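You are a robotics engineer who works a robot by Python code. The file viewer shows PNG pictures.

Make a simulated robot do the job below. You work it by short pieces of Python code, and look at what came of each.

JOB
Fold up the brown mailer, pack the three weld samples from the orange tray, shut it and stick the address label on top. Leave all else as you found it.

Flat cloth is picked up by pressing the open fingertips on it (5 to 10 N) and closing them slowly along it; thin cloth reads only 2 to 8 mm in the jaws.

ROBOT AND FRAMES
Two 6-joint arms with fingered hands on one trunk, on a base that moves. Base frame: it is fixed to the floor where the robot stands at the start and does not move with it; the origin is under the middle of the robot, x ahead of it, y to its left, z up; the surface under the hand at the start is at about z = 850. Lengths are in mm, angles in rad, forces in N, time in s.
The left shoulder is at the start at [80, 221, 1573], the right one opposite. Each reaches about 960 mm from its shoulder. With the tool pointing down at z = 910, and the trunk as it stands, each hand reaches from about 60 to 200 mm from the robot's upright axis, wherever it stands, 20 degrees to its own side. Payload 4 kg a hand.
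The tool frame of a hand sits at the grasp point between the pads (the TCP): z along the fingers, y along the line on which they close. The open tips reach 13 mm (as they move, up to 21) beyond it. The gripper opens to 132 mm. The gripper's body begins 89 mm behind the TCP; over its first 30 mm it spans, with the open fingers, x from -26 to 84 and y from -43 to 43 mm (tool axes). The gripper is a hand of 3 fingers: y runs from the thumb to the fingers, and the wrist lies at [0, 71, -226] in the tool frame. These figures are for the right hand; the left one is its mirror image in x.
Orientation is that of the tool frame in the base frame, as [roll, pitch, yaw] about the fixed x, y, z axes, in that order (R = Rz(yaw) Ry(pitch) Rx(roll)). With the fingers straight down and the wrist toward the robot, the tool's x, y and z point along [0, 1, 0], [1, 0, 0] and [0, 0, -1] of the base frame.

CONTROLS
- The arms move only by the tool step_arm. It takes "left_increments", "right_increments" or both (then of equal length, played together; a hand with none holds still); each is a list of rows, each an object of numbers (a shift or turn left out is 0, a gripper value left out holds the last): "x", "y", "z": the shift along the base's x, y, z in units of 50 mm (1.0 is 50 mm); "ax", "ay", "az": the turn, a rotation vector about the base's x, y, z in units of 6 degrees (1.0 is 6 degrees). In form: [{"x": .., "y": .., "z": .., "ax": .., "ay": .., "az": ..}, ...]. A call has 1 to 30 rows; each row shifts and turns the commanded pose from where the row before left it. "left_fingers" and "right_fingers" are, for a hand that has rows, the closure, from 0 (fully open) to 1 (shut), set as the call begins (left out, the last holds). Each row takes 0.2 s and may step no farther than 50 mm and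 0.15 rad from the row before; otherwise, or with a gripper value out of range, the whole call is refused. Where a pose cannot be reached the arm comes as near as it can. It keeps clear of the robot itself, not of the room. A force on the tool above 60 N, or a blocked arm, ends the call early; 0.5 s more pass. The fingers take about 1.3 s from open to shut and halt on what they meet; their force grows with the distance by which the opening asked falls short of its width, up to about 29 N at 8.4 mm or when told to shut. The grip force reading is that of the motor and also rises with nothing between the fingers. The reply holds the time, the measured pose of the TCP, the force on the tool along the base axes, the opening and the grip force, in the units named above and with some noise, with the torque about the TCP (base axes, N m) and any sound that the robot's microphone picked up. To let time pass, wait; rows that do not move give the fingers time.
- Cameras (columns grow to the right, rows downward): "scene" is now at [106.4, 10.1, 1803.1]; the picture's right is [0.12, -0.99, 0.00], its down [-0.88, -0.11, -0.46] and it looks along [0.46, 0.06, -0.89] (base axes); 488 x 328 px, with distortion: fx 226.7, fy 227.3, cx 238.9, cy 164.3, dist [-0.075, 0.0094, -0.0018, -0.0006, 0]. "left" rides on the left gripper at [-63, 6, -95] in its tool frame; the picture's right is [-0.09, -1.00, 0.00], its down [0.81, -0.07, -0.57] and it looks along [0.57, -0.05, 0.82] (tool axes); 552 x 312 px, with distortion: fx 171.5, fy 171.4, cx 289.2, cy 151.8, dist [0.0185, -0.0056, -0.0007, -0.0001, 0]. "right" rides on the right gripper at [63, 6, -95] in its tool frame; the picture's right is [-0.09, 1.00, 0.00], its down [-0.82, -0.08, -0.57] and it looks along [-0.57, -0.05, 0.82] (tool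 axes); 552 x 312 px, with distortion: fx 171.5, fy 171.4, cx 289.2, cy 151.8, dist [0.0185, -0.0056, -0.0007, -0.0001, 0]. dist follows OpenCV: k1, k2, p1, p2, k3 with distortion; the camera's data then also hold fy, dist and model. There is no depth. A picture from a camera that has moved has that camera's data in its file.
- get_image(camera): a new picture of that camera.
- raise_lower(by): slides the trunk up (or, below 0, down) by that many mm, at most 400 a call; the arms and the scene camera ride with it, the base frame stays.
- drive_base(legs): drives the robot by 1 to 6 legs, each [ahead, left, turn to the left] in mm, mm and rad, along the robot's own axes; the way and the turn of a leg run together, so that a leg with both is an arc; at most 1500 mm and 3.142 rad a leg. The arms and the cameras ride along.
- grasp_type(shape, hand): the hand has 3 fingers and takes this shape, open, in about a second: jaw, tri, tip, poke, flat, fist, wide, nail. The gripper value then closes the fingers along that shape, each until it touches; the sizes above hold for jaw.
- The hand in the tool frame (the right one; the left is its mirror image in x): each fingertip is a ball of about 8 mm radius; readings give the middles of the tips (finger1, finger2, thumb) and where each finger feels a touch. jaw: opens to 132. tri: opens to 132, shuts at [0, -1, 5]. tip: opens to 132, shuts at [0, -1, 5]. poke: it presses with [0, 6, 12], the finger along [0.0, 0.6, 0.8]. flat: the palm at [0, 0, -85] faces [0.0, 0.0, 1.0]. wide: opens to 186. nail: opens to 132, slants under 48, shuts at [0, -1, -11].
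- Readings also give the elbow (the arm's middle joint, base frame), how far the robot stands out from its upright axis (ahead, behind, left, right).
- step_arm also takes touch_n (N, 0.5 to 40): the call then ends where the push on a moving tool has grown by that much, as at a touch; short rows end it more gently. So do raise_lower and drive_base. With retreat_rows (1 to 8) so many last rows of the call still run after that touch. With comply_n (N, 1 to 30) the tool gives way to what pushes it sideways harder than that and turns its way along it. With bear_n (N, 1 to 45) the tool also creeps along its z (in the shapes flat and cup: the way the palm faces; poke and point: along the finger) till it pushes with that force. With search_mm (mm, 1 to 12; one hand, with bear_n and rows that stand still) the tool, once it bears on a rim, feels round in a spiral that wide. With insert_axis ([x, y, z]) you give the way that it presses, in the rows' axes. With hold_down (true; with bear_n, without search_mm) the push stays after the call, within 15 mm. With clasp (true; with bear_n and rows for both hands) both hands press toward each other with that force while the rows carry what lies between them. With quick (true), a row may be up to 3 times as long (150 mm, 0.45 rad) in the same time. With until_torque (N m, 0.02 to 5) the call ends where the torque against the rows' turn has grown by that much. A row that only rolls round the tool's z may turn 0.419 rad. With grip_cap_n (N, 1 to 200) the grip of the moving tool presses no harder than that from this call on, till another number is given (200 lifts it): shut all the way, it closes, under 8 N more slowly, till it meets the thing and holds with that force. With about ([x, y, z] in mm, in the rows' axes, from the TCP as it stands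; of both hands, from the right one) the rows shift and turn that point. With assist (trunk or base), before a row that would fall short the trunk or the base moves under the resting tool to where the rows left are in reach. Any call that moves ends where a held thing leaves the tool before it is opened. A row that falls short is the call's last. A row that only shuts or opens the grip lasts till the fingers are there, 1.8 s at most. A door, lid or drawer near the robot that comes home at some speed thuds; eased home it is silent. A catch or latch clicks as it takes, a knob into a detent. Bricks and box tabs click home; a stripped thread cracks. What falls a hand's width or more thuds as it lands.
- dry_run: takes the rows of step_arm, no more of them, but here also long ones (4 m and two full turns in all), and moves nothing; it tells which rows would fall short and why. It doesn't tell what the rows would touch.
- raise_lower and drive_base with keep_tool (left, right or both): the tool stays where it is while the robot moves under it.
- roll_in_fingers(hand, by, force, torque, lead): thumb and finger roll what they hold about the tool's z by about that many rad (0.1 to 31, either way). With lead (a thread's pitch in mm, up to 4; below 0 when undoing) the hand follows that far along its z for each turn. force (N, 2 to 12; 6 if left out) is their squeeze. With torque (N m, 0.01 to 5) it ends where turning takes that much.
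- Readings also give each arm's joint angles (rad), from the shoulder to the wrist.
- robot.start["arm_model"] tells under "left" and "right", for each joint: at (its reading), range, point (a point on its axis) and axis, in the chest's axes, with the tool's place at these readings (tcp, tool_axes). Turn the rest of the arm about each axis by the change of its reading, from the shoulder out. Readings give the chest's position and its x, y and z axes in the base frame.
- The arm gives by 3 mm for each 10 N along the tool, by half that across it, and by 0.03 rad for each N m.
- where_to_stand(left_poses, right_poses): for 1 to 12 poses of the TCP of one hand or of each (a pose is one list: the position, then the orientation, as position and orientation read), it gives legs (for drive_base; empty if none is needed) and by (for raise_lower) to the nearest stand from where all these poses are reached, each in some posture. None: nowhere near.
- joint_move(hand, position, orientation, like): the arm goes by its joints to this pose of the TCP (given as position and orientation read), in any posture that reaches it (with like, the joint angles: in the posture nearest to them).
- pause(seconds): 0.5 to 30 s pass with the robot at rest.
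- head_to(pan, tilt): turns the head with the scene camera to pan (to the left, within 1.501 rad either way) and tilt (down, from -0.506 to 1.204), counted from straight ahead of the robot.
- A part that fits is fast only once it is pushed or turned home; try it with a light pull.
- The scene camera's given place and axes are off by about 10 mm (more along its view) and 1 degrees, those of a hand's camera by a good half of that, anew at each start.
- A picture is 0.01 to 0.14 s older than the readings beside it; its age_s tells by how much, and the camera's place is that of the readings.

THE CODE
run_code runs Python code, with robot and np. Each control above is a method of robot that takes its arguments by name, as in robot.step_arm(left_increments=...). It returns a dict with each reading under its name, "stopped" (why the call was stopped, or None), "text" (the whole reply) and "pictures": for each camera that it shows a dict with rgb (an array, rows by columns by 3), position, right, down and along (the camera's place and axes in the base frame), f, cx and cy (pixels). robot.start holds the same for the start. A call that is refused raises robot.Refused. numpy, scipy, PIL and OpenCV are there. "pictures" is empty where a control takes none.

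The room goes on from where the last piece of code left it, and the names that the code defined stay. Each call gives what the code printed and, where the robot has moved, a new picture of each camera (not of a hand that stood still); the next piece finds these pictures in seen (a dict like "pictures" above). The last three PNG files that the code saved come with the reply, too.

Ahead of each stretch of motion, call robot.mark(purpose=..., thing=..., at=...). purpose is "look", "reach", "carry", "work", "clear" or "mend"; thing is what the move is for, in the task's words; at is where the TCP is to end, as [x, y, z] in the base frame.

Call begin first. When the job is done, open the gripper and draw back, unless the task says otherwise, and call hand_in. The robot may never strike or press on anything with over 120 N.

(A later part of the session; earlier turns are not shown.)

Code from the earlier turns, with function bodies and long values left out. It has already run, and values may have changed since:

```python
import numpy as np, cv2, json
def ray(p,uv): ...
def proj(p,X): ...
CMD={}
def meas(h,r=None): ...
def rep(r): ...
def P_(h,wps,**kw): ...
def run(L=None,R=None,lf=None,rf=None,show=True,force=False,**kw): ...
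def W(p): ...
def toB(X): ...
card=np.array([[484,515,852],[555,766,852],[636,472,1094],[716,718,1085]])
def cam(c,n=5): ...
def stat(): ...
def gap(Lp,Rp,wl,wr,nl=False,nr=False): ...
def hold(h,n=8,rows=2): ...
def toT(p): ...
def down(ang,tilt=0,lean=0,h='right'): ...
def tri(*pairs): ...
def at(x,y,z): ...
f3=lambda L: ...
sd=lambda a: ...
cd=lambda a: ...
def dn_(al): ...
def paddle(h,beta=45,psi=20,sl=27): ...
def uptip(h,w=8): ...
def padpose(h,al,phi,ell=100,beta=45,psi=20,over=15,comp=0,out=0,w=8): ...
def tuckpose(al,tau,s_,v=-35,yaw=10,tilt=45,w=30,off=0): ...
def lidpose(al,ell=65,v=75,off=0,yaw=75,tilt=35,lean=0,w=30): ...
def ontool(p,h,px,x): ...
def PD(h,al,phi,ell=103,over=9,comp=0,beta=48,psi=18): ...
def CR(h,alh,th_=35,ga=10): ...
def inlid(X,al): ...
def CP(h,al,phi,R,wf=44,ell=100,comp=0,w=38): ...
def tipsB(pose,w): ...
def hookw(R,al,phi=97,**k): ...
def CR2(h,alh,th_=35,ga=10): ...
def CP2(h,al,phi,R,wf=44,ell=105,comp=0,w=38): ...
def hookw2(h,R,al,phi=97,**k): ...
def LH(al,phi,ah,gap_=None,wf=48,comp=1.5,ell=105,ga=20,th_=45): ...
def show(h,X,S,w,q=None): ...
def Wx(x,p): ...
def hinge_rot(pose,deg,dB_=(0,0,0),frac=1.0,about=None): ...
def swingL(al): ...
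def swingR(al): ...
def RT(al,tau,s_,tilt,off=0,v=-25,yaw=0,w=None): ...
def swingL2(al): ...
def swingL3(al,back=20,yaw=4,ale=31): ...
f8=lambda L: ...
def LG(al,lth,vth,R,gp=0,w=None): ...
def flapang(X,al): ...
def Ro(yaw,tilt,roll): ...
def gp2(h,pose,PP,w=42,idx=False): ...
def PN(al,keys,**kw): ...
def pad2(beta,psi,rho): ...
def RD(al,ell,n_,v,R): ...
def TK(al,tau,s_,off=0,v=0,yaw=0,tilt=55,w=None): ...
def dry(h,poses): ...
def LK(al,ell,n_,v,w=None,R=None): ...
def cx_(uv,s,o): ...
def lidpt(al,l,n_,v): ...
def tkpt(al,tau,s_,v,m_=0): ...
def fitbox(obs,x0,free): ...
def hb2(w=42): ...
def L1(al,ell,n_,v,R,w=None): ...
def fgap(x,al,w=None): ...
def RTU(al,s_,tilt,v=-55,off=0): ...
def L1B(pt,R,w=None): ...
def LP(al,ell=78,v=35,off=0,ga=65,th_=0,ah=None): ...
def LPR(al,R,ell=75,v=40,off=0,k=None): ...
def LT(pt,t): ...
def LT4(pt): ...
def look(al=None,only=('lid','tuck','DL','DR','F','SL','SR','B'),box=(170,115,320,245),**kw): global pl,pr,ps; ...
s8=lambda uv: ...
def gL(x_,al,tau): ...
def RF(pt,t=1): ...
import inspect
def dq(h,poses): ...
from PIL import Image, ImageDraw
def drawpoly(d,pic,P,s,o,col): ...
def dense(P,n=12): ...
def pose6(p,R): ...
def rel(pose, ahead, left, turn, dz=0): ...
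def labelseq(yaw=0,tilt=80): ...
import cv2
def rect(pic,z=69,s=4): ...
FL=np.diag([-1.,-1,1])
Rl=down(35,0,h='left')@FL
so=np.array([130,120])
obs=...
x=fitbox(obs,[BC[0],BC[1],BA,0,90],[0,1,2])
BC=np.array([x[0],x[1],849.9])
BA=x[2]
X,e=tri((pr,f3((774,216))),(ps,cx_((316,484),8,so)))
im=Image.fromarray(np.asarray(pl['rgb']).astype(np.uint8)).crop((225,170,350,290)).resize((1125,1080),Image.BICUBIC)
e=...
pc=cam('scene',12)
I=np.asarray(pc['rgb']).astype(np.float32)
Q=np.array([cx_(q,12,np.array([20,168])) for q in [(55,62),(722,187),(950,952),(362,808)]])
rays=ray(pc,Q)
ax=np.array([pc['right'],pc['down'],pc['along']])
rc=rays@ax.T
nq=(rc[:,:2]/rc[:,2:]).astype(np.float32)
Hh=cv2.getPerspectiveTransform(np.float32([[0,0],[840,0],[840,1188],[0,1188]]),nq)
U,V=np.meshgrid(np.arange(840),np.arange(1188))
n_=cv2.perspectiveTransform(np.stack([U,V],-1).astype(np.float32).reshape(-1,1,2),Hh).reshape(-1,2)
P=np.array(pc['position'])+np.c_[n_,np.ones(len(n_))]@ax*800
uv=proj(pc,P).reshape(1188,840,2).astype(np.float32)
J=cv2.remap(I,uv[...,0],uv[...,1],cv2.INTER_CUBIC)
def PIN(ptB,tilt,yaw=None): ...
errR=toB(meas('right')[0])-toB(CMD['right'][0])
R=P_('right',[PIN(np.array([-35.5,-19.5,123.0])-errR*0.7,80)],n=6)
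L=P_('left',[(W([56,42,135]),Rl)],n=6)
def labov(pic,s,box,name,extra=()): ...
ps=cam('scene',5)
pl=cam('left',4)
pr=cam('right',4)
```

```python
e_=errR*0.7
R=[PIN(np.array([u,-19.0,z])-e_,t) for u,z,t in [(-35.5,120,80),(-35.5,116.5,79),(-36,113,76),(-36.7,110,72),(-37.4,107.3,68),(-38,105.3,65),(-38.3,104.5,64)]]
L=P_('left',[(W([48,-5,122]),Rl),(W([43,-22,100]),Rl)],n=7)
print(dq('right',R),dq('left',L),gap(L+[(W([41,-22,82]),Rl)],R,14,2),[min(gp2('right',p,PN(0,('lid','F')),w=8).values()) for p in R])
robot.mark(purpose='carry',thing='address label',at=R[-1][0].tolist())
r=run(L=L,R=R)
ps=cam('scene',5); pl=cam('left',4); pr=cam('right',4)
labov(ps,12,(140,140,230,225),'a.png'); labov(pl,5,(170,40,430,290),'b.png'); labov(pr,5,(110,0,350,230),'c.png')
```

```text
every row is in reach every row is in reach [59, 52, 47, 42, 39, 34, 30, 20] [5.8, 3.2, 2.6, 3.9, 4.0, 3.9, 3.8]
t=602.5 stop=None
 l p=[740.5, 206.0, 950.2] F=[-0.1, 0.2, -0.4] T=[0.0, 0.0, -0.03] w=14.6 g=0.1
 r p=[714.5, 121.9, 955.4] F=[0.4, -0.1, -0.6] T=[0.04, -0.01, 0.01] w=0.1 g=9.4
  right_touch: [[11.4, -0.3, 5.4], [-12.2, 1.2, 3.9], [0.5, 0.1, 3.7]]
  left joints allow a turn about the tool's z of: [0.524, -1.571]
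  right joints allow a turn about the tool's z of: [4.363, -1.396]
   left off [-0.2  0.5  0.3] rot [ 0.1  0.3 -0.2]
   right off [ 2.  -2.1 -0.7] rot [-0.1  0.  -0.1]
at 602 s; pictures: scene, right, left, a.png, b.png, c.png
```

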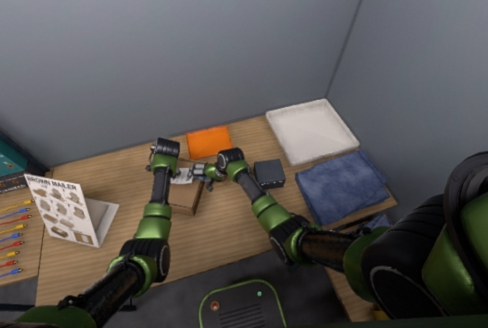

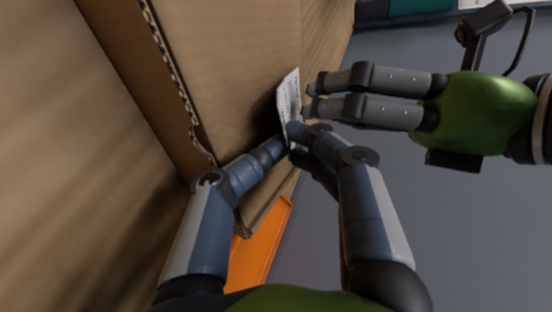

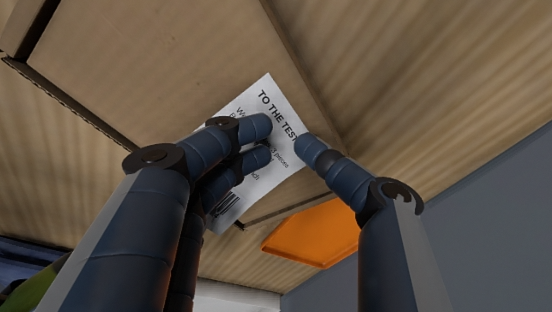

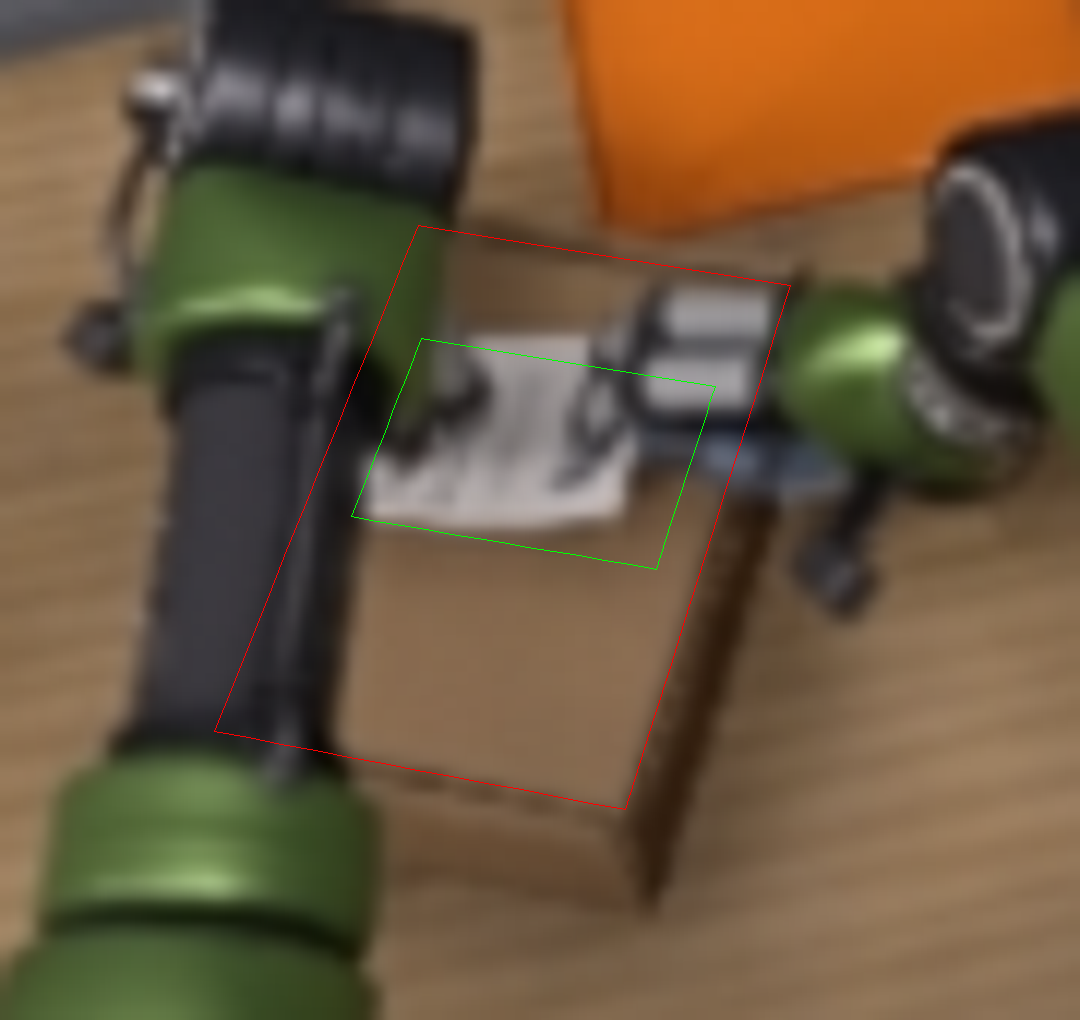

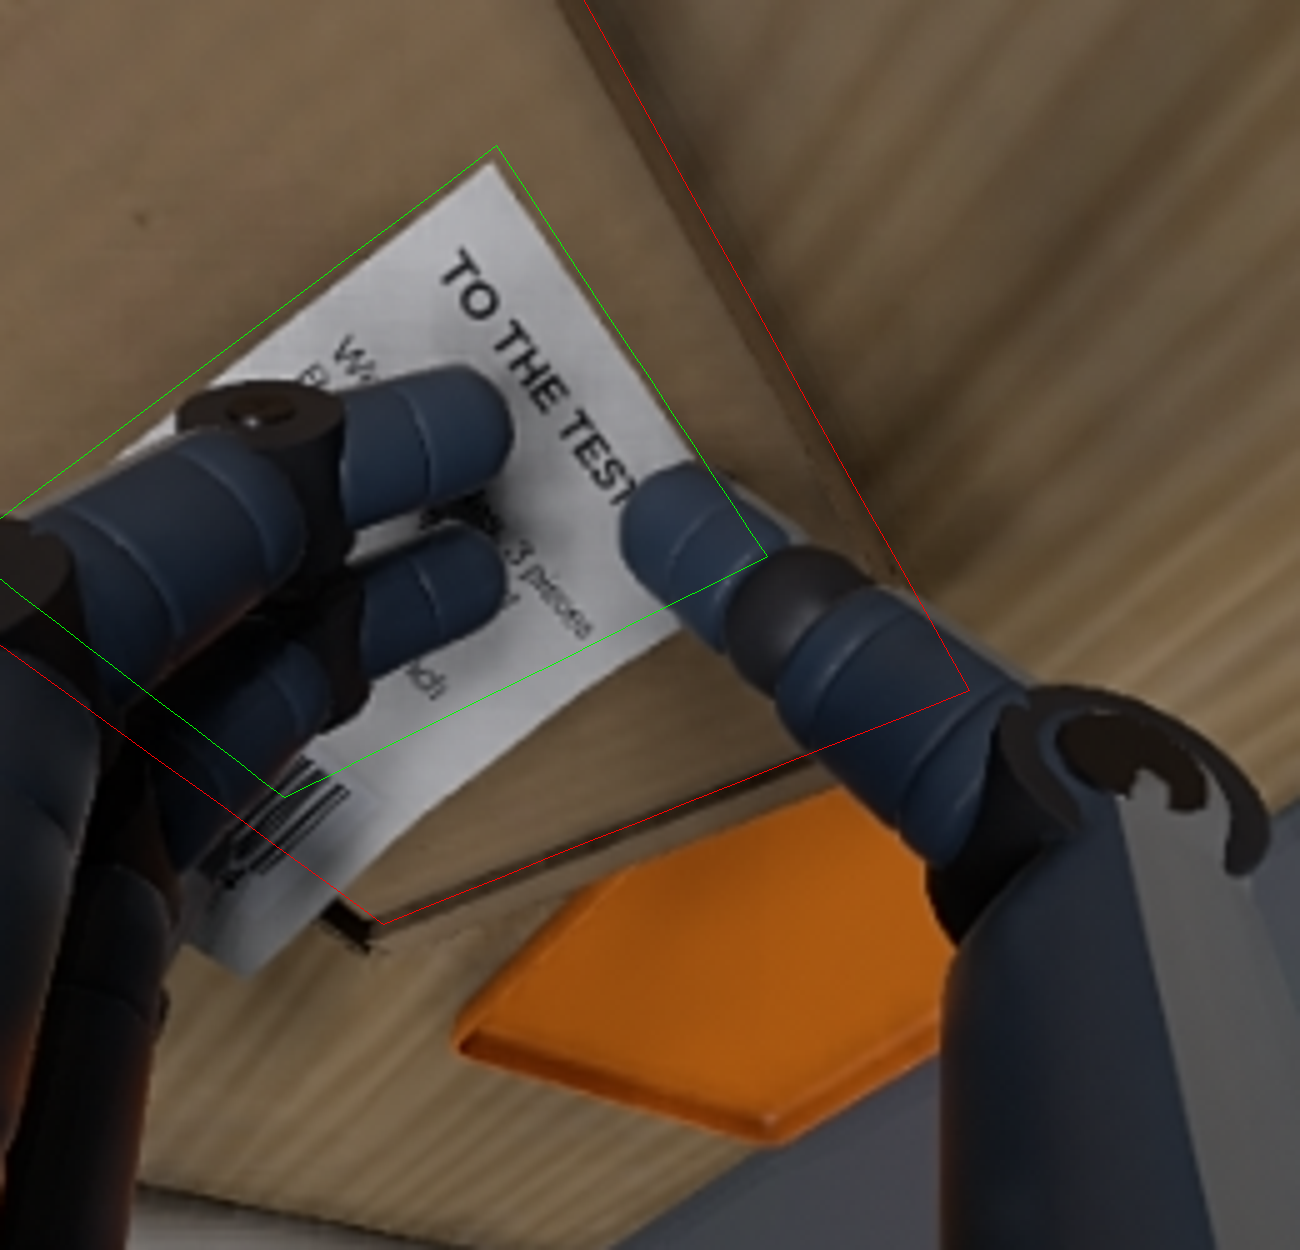

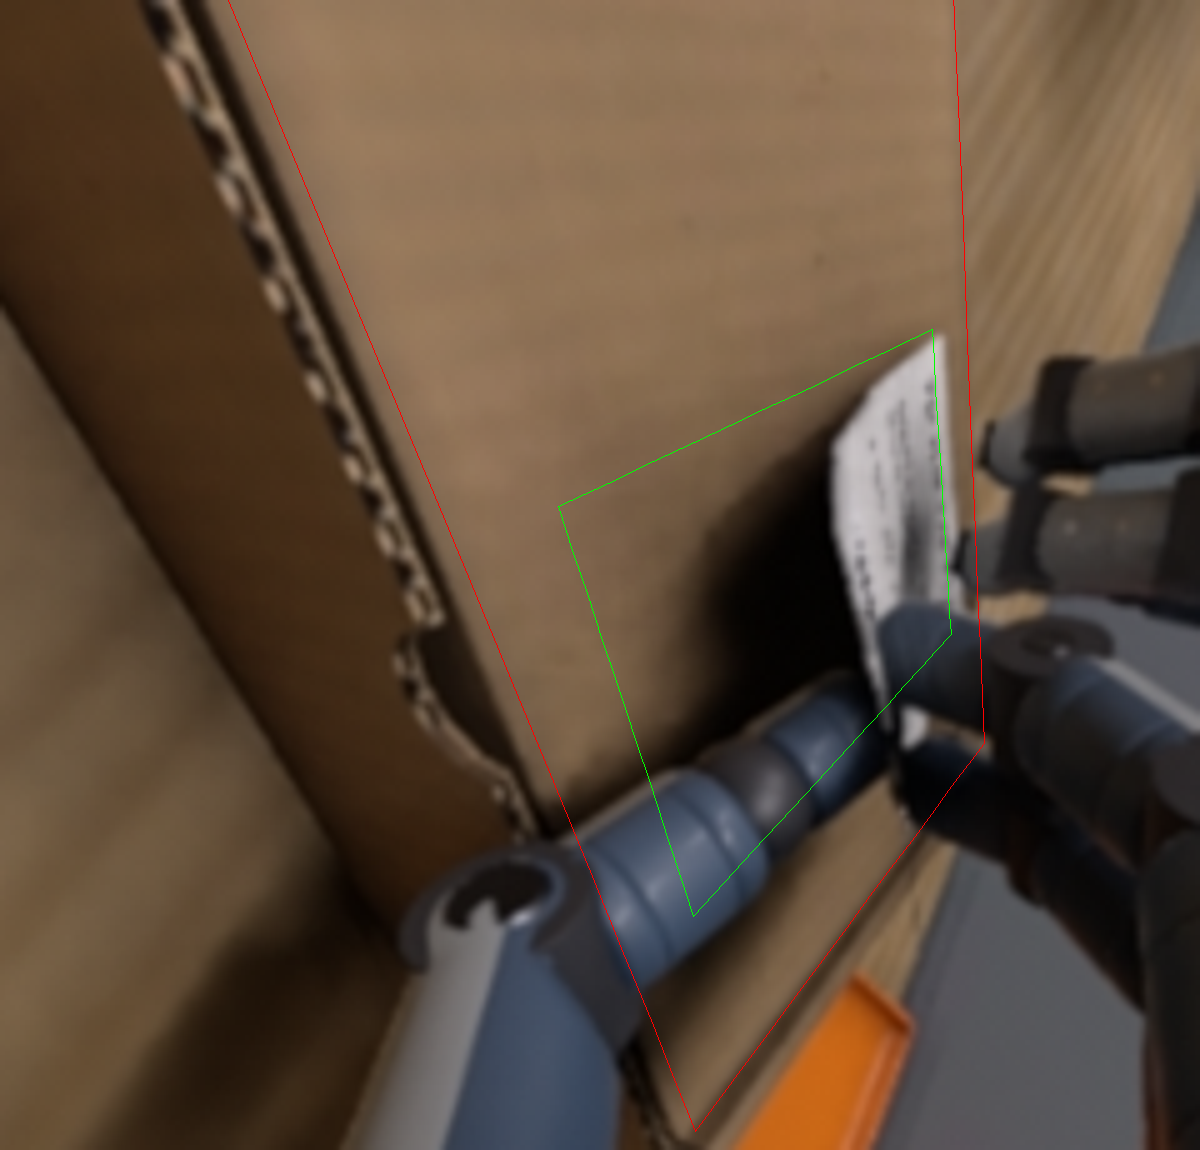

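```python
L=[(W([42.5,-23,z]),Rl) for z in (95,90,86,83,80,77)]
robot.mark(purpose='work',thing='address label, pressed on',at=W([42.5,-23,82]).tolist())
r=run(L=L,touch_n=4)
r=hold('left',8); rep(r); print(r.get('heard'))
stat()
ps=cam('scene',3); pl=cam('left',4); pr=cam('right',4)
labov(pl,5,(170,40,430,290),'b.png'); labov(pr,5,(110,0,350,230),'c.png')
```

```text
t=604.2 stop=stopped in row 6 (left hand): the force on the tool changed by as much as was asked; the commanded pose now lies on the row's line, as far along as the tool got
 l p=[741.4, 203.7, 935.8] F=[-0.6, -0.5, 2.5] T=[0.01, -0.03, 0.01] w=14.3 g=0.1
 r p=[714.3, 122.1, 955.3] F=[0.3, 0.6, 0.1] T=[0.0, 0.03, -0.02] w=0.1 g=10.8
  left_touch: [None, None, [4.1, -16.7, 14.0]]
  right_touch: [[11.6, 1.4, 5.2], [-12.8, 0.7, 3.3], [0.2, -0.2, 5.2]]
  left joints allow a turn about the tool's z of: [0.524, -1.396]
  stopped in row 6 (left hand): the force on the tool changed by as much as was asked; the commanded pose now lies on the row's line, as far along as the tool got
   left off [-0.1 -1.   8.9] rot [-0.   0.1 -0.3]
t=604.9 stop=None
 l p=[741.4, 203.5, 935.7] F=[-1.3, 1.4, 7.5] T=[0.07, -0.1, 0.04] w=14.1 g=0.2
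 r p=[714.2, 122.3, 955.6] F=[0.7, 0.7, 0.0] T=[0.0, 0.0, 0.01] w=0.1 g=10.3
  left_mean force: [-0.7, 0.85, 5.32]
  left_still pressing with: 8
  left_touch: [None, None, [4.0, -16.6, 13.7]]
  right_mean force: [0.26, 0.58, -0.37]
  right_touch: [[10.6, 0.6, 5.0], [-11.7, 0.9, 2.5], [-0.3, 0.2, 3.7]]
  left joints allow a turn about the tool's z of: [0.524, -1.396]
None
left tips [[36.1, -4.6, 81.2], [22.5, -23.5, 79.6], [53.3, -32.3, 82.5]] F_B [1.  1.6 7.5] touch [None, None, [51.9, -36.7, 72.2]]
right tips [[-37.5, -8.1, 109.3], [-37.8, -32.6, 109.9], [-42.8, -21.4, 99.0]] F_B [ 0.9 -0.5  0. ] touch [[-39.5, -10.1, 104.0], [-41.8, -32.4, 105.4], [-40.9, -21.0, 104.3]]
at 605 s; pictures: scene, left, b.png, c.png
```

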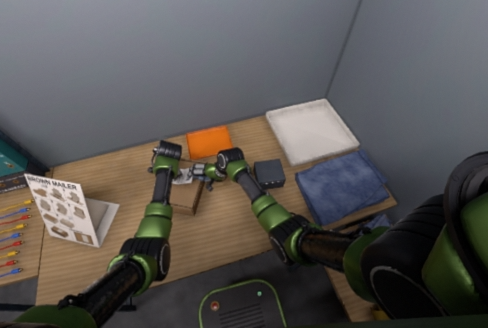

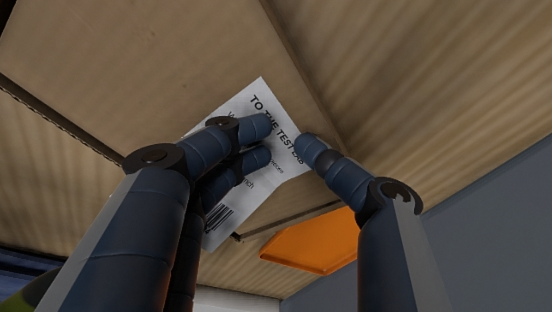

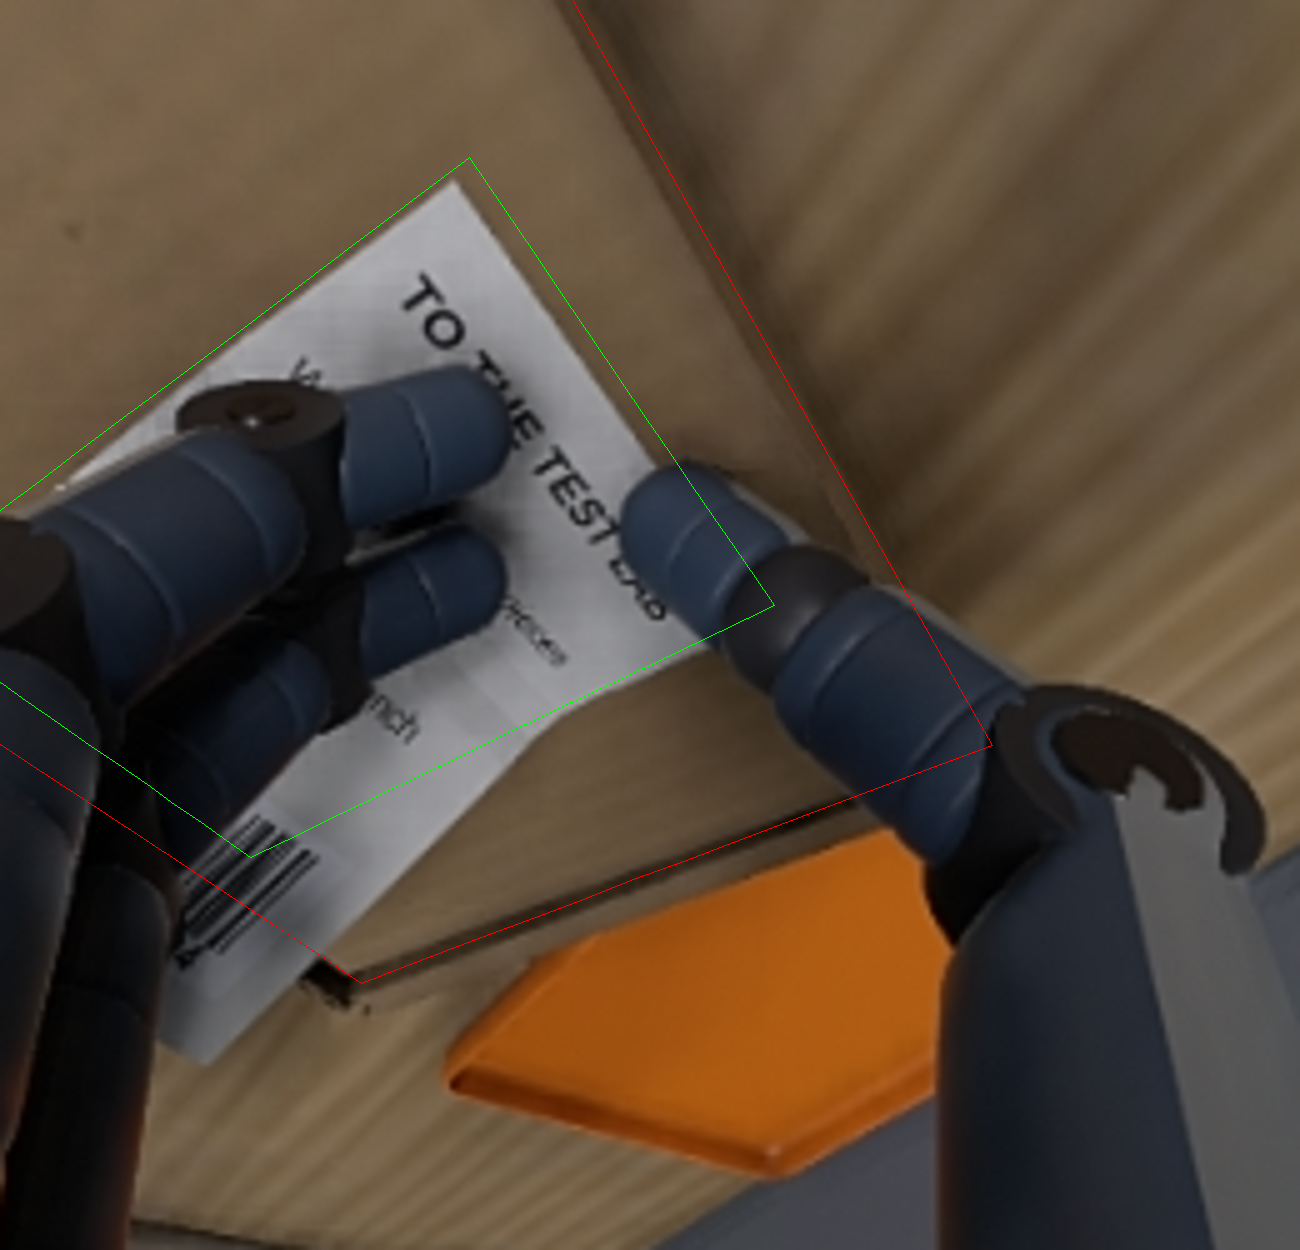

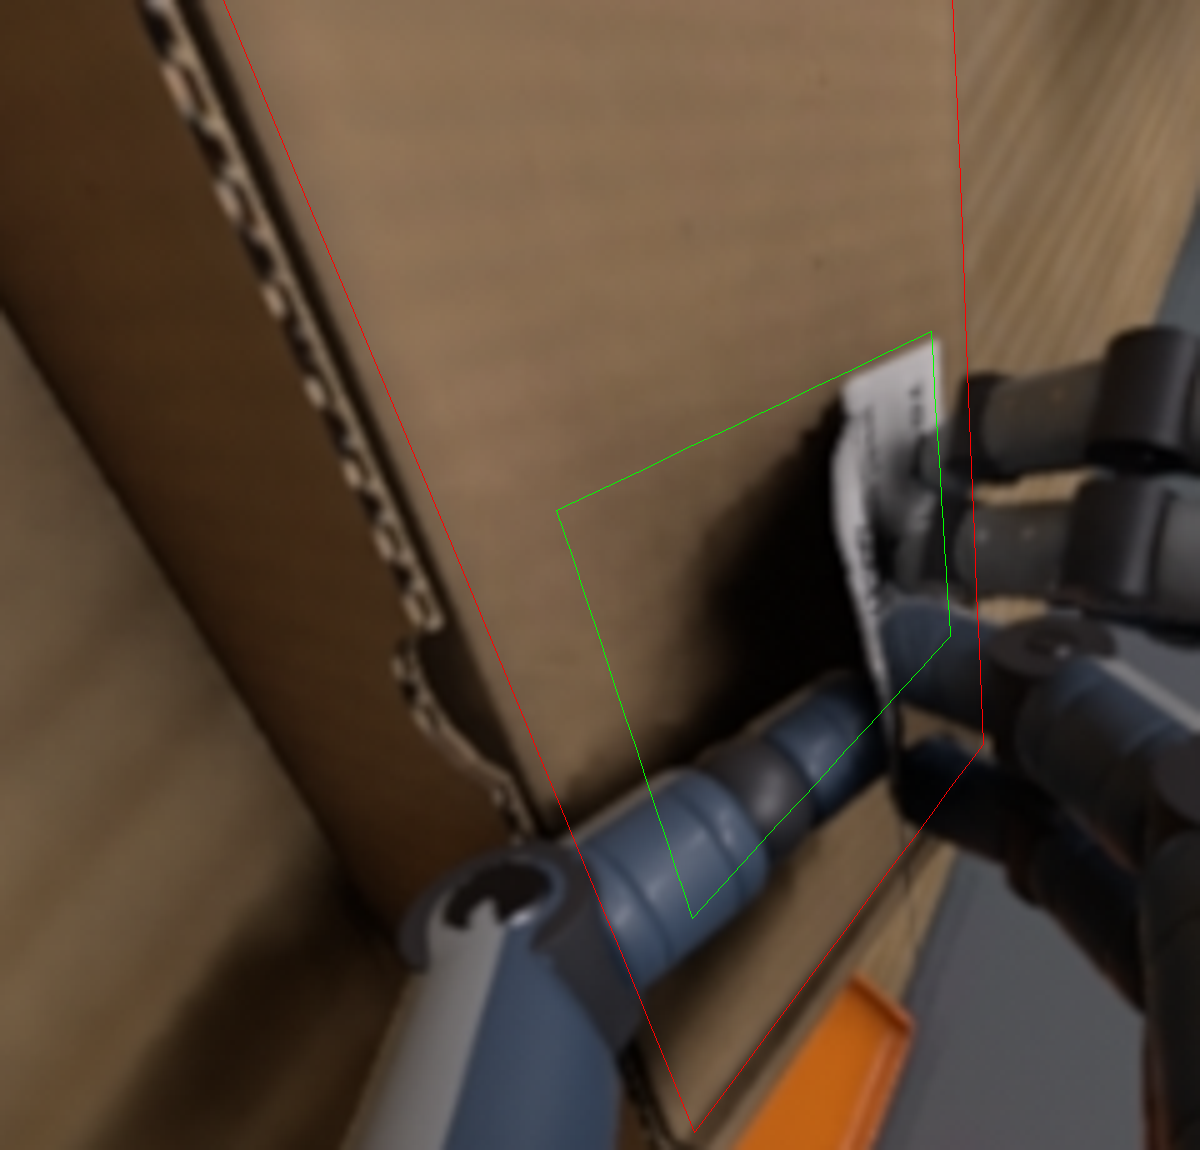

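```python
b0=toB(CMD['right'][0]); R_=CMD['right'][1]
R=[(W(b0+[du,0,dz]),R_) for du,dz in [(0,0.5),(-1,1.5),(-4,2),(-10,2),(-18,2),(-28,2.5),(-42,4),(-58,8),(-74,13),(-88,18),(-96,21)]]
print(dq('right',R),[min(gp2('right',p,PN(0,('lid','F')),w=12).values()) for p in R])
robot.mark(purpose='clear',thing='address label',at=R[-1][0].tolist())
WR=12
r=run(R=R,rf=1-WR/132,grip_cap_n=200)
stat()
ps=cam('scene',4); pl=cam('left',4); pr=cam('right',4)
labov(ps,12,(140,140,230,225),'a.png'); labov(pl,5,(170,40,430,290),'b.png'); labov(pr,5,(150,0,390,230),'c.png')
```

```text
every row is in reach [3.0, 4.0, 4.5, 5.3, 6.6, 11.2, 18.5, 29.9, 44.7, 58.7, 67.0]
t=608.5 stop=None
 l p=[740.8, 203.6, 934.4] F=[-1.3, 0.4, 8.1] T=[0.13, -0.07, 0.06] w=14.6 g=0.1
 r p=[688.0, 31.9, 975.1] F=[0.2, -0.4, -0.7] T=[-0.01, -0.04, 0.03] w=12.0 g=0.1
  left_still pressing with: 8
  left_touch: [None, None, [-4.3, -16.8, 14.4]]
  right_touch: [None, None, [0.6, -6.8, 4.2]]
  right joints allow a turn about the tool's z of: [4.363, -1.396]
   right off [ 3.2 -0.2 -2. ] rot [-0.1 -0.  -0.2]
left tips [[36.0, -4.0, 79.9], [22.5, -22.9, 78.3], [53.2, -31.7, 81.2]] F_B [0.  1.4 8.1] touch [None, None, [57.1, -29.7, 70.2]]
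right tips [[-126.8, -9.9, 134.5], [-127.7, -33.8, 135.6], [-141.5, -21.6, 110.0]] F_B [-0.3 -0.3 -0.7] touch [None, None, [-137.6, -21.1, 117.2]]
at 609 s; pictures: scene, right, a.png, b.png, c.png
```

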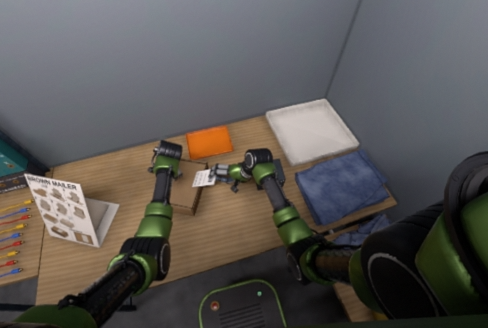

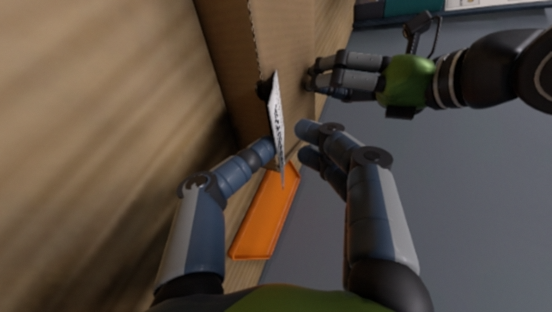

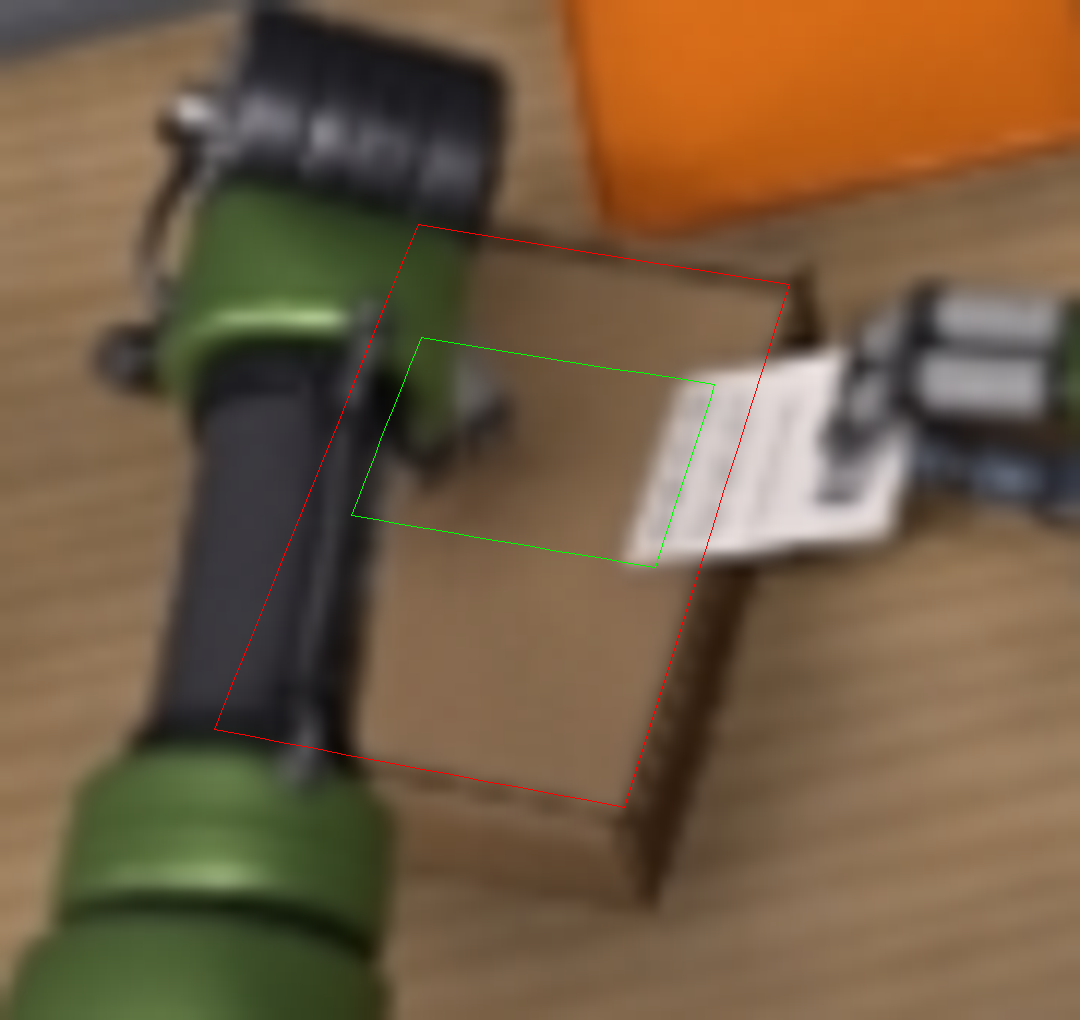

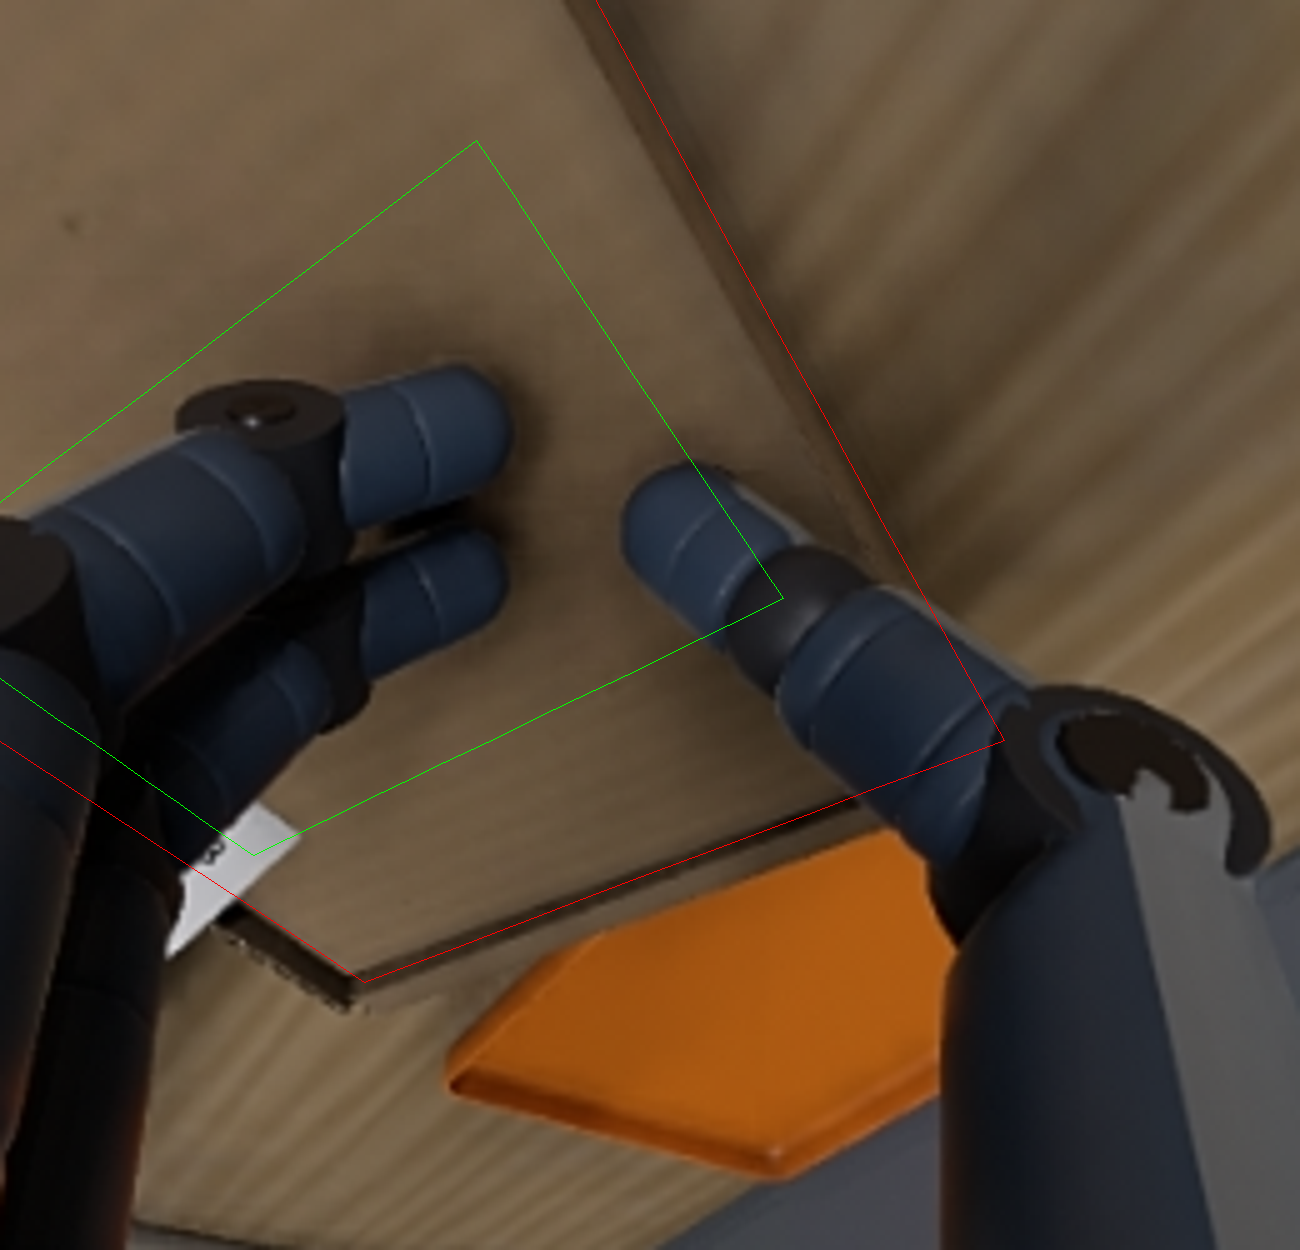

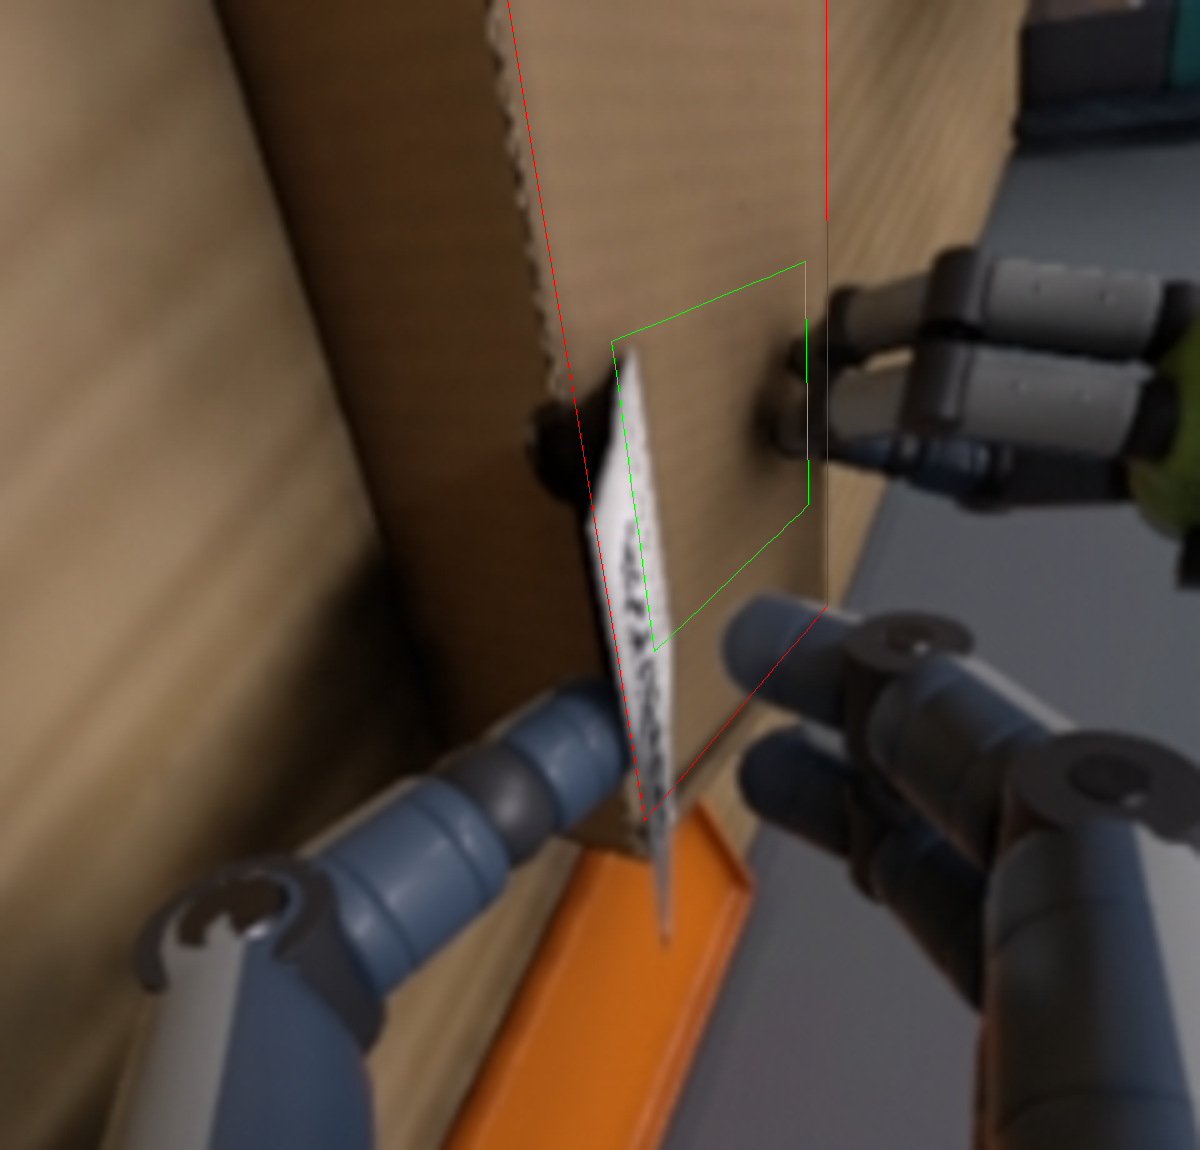

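```python
Rl2=down(35,5,h='left')@FL
b0=toB(CMD['right'][0]+CMD['right'][1]@np.array([0,0,4.5])); print(b0)
e_=np.array([0.3,-1.2,0])
R=[CMD['right']]+P_('right',[PIN(b0+[3,1,6],72),PIN(b0+[25,2,9],80),PIN(np.array([-50,-18.5,128.0])-e_,80),PIN(np.array([-34.5,-18.5,123.0])-e_,80)],n=10)
L=P_('left',[(W([44,-21,110]),Rl),(W([52,-5,130]),Rl2)],n=6)
print(dq('right',R),dq('left',L),gap(L,R,14,2),[min(gp2('right',p,PN(0,('lid','F')),w=8).values()) for p in R])
robot.mark(purpose='mend',thing='address label, laid again',at=R[-1][0].tolist())
WL=4
r=run(L=L,R=R,rf=1.0,lf=1-WL/132,grip_cap_n=10)
ps=cam('scene',4); pl=cam('left',4); pr=cam('right',4)
labov(ps,12,(140,140,230,225),'a.png'); labov(pl,5,(170,40,430,290),'b.png'); labov(pr,5,(110,0,350,230),'c.png')
```

```text
[-135.1  -18.6  125.2]
every row is in reach every row is in reach [114, 115, 116, 114, 109, 104, 91, 76, 63, 49, 38] [67.3, 67.1, 67.0, 64.4, 58.8, 53.5, 42.8, 31.9, 24.4, 17.6, 8.0]
t=611.4 stop=None
 l p=[726.3, 219.0, 976.9] F=[-0.6, -0.4, -0.9] T=[0.02, -0.03, -0.01] w=4.8 g=0.0
 r p=[714.6, 128.6, 972.8] F=[-0.2, -0.7, -0.1] T=[0.01, -0.03, -0.02] w=5.3 g=10.6
  right_touch: [[9.6, -3.9, 2.5], [-12.7, -2.3, 2.7], [0.0, -3.0, 3.3]]
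  left joints allow a turn about the tool's z of: [0.349, -1.745]
  right joints allow a turn about the tool's z of: [1.396, -1.047]
   left off [-0.7 -0.  -3. ] rot [-0.1  0.1  0.3]
   right off [ 2.2  0.4 -0.9] rot [-0.2  0.2  0. ]
at 611 s; pictures: scene, right, left, a.png, b.png, c.png
```

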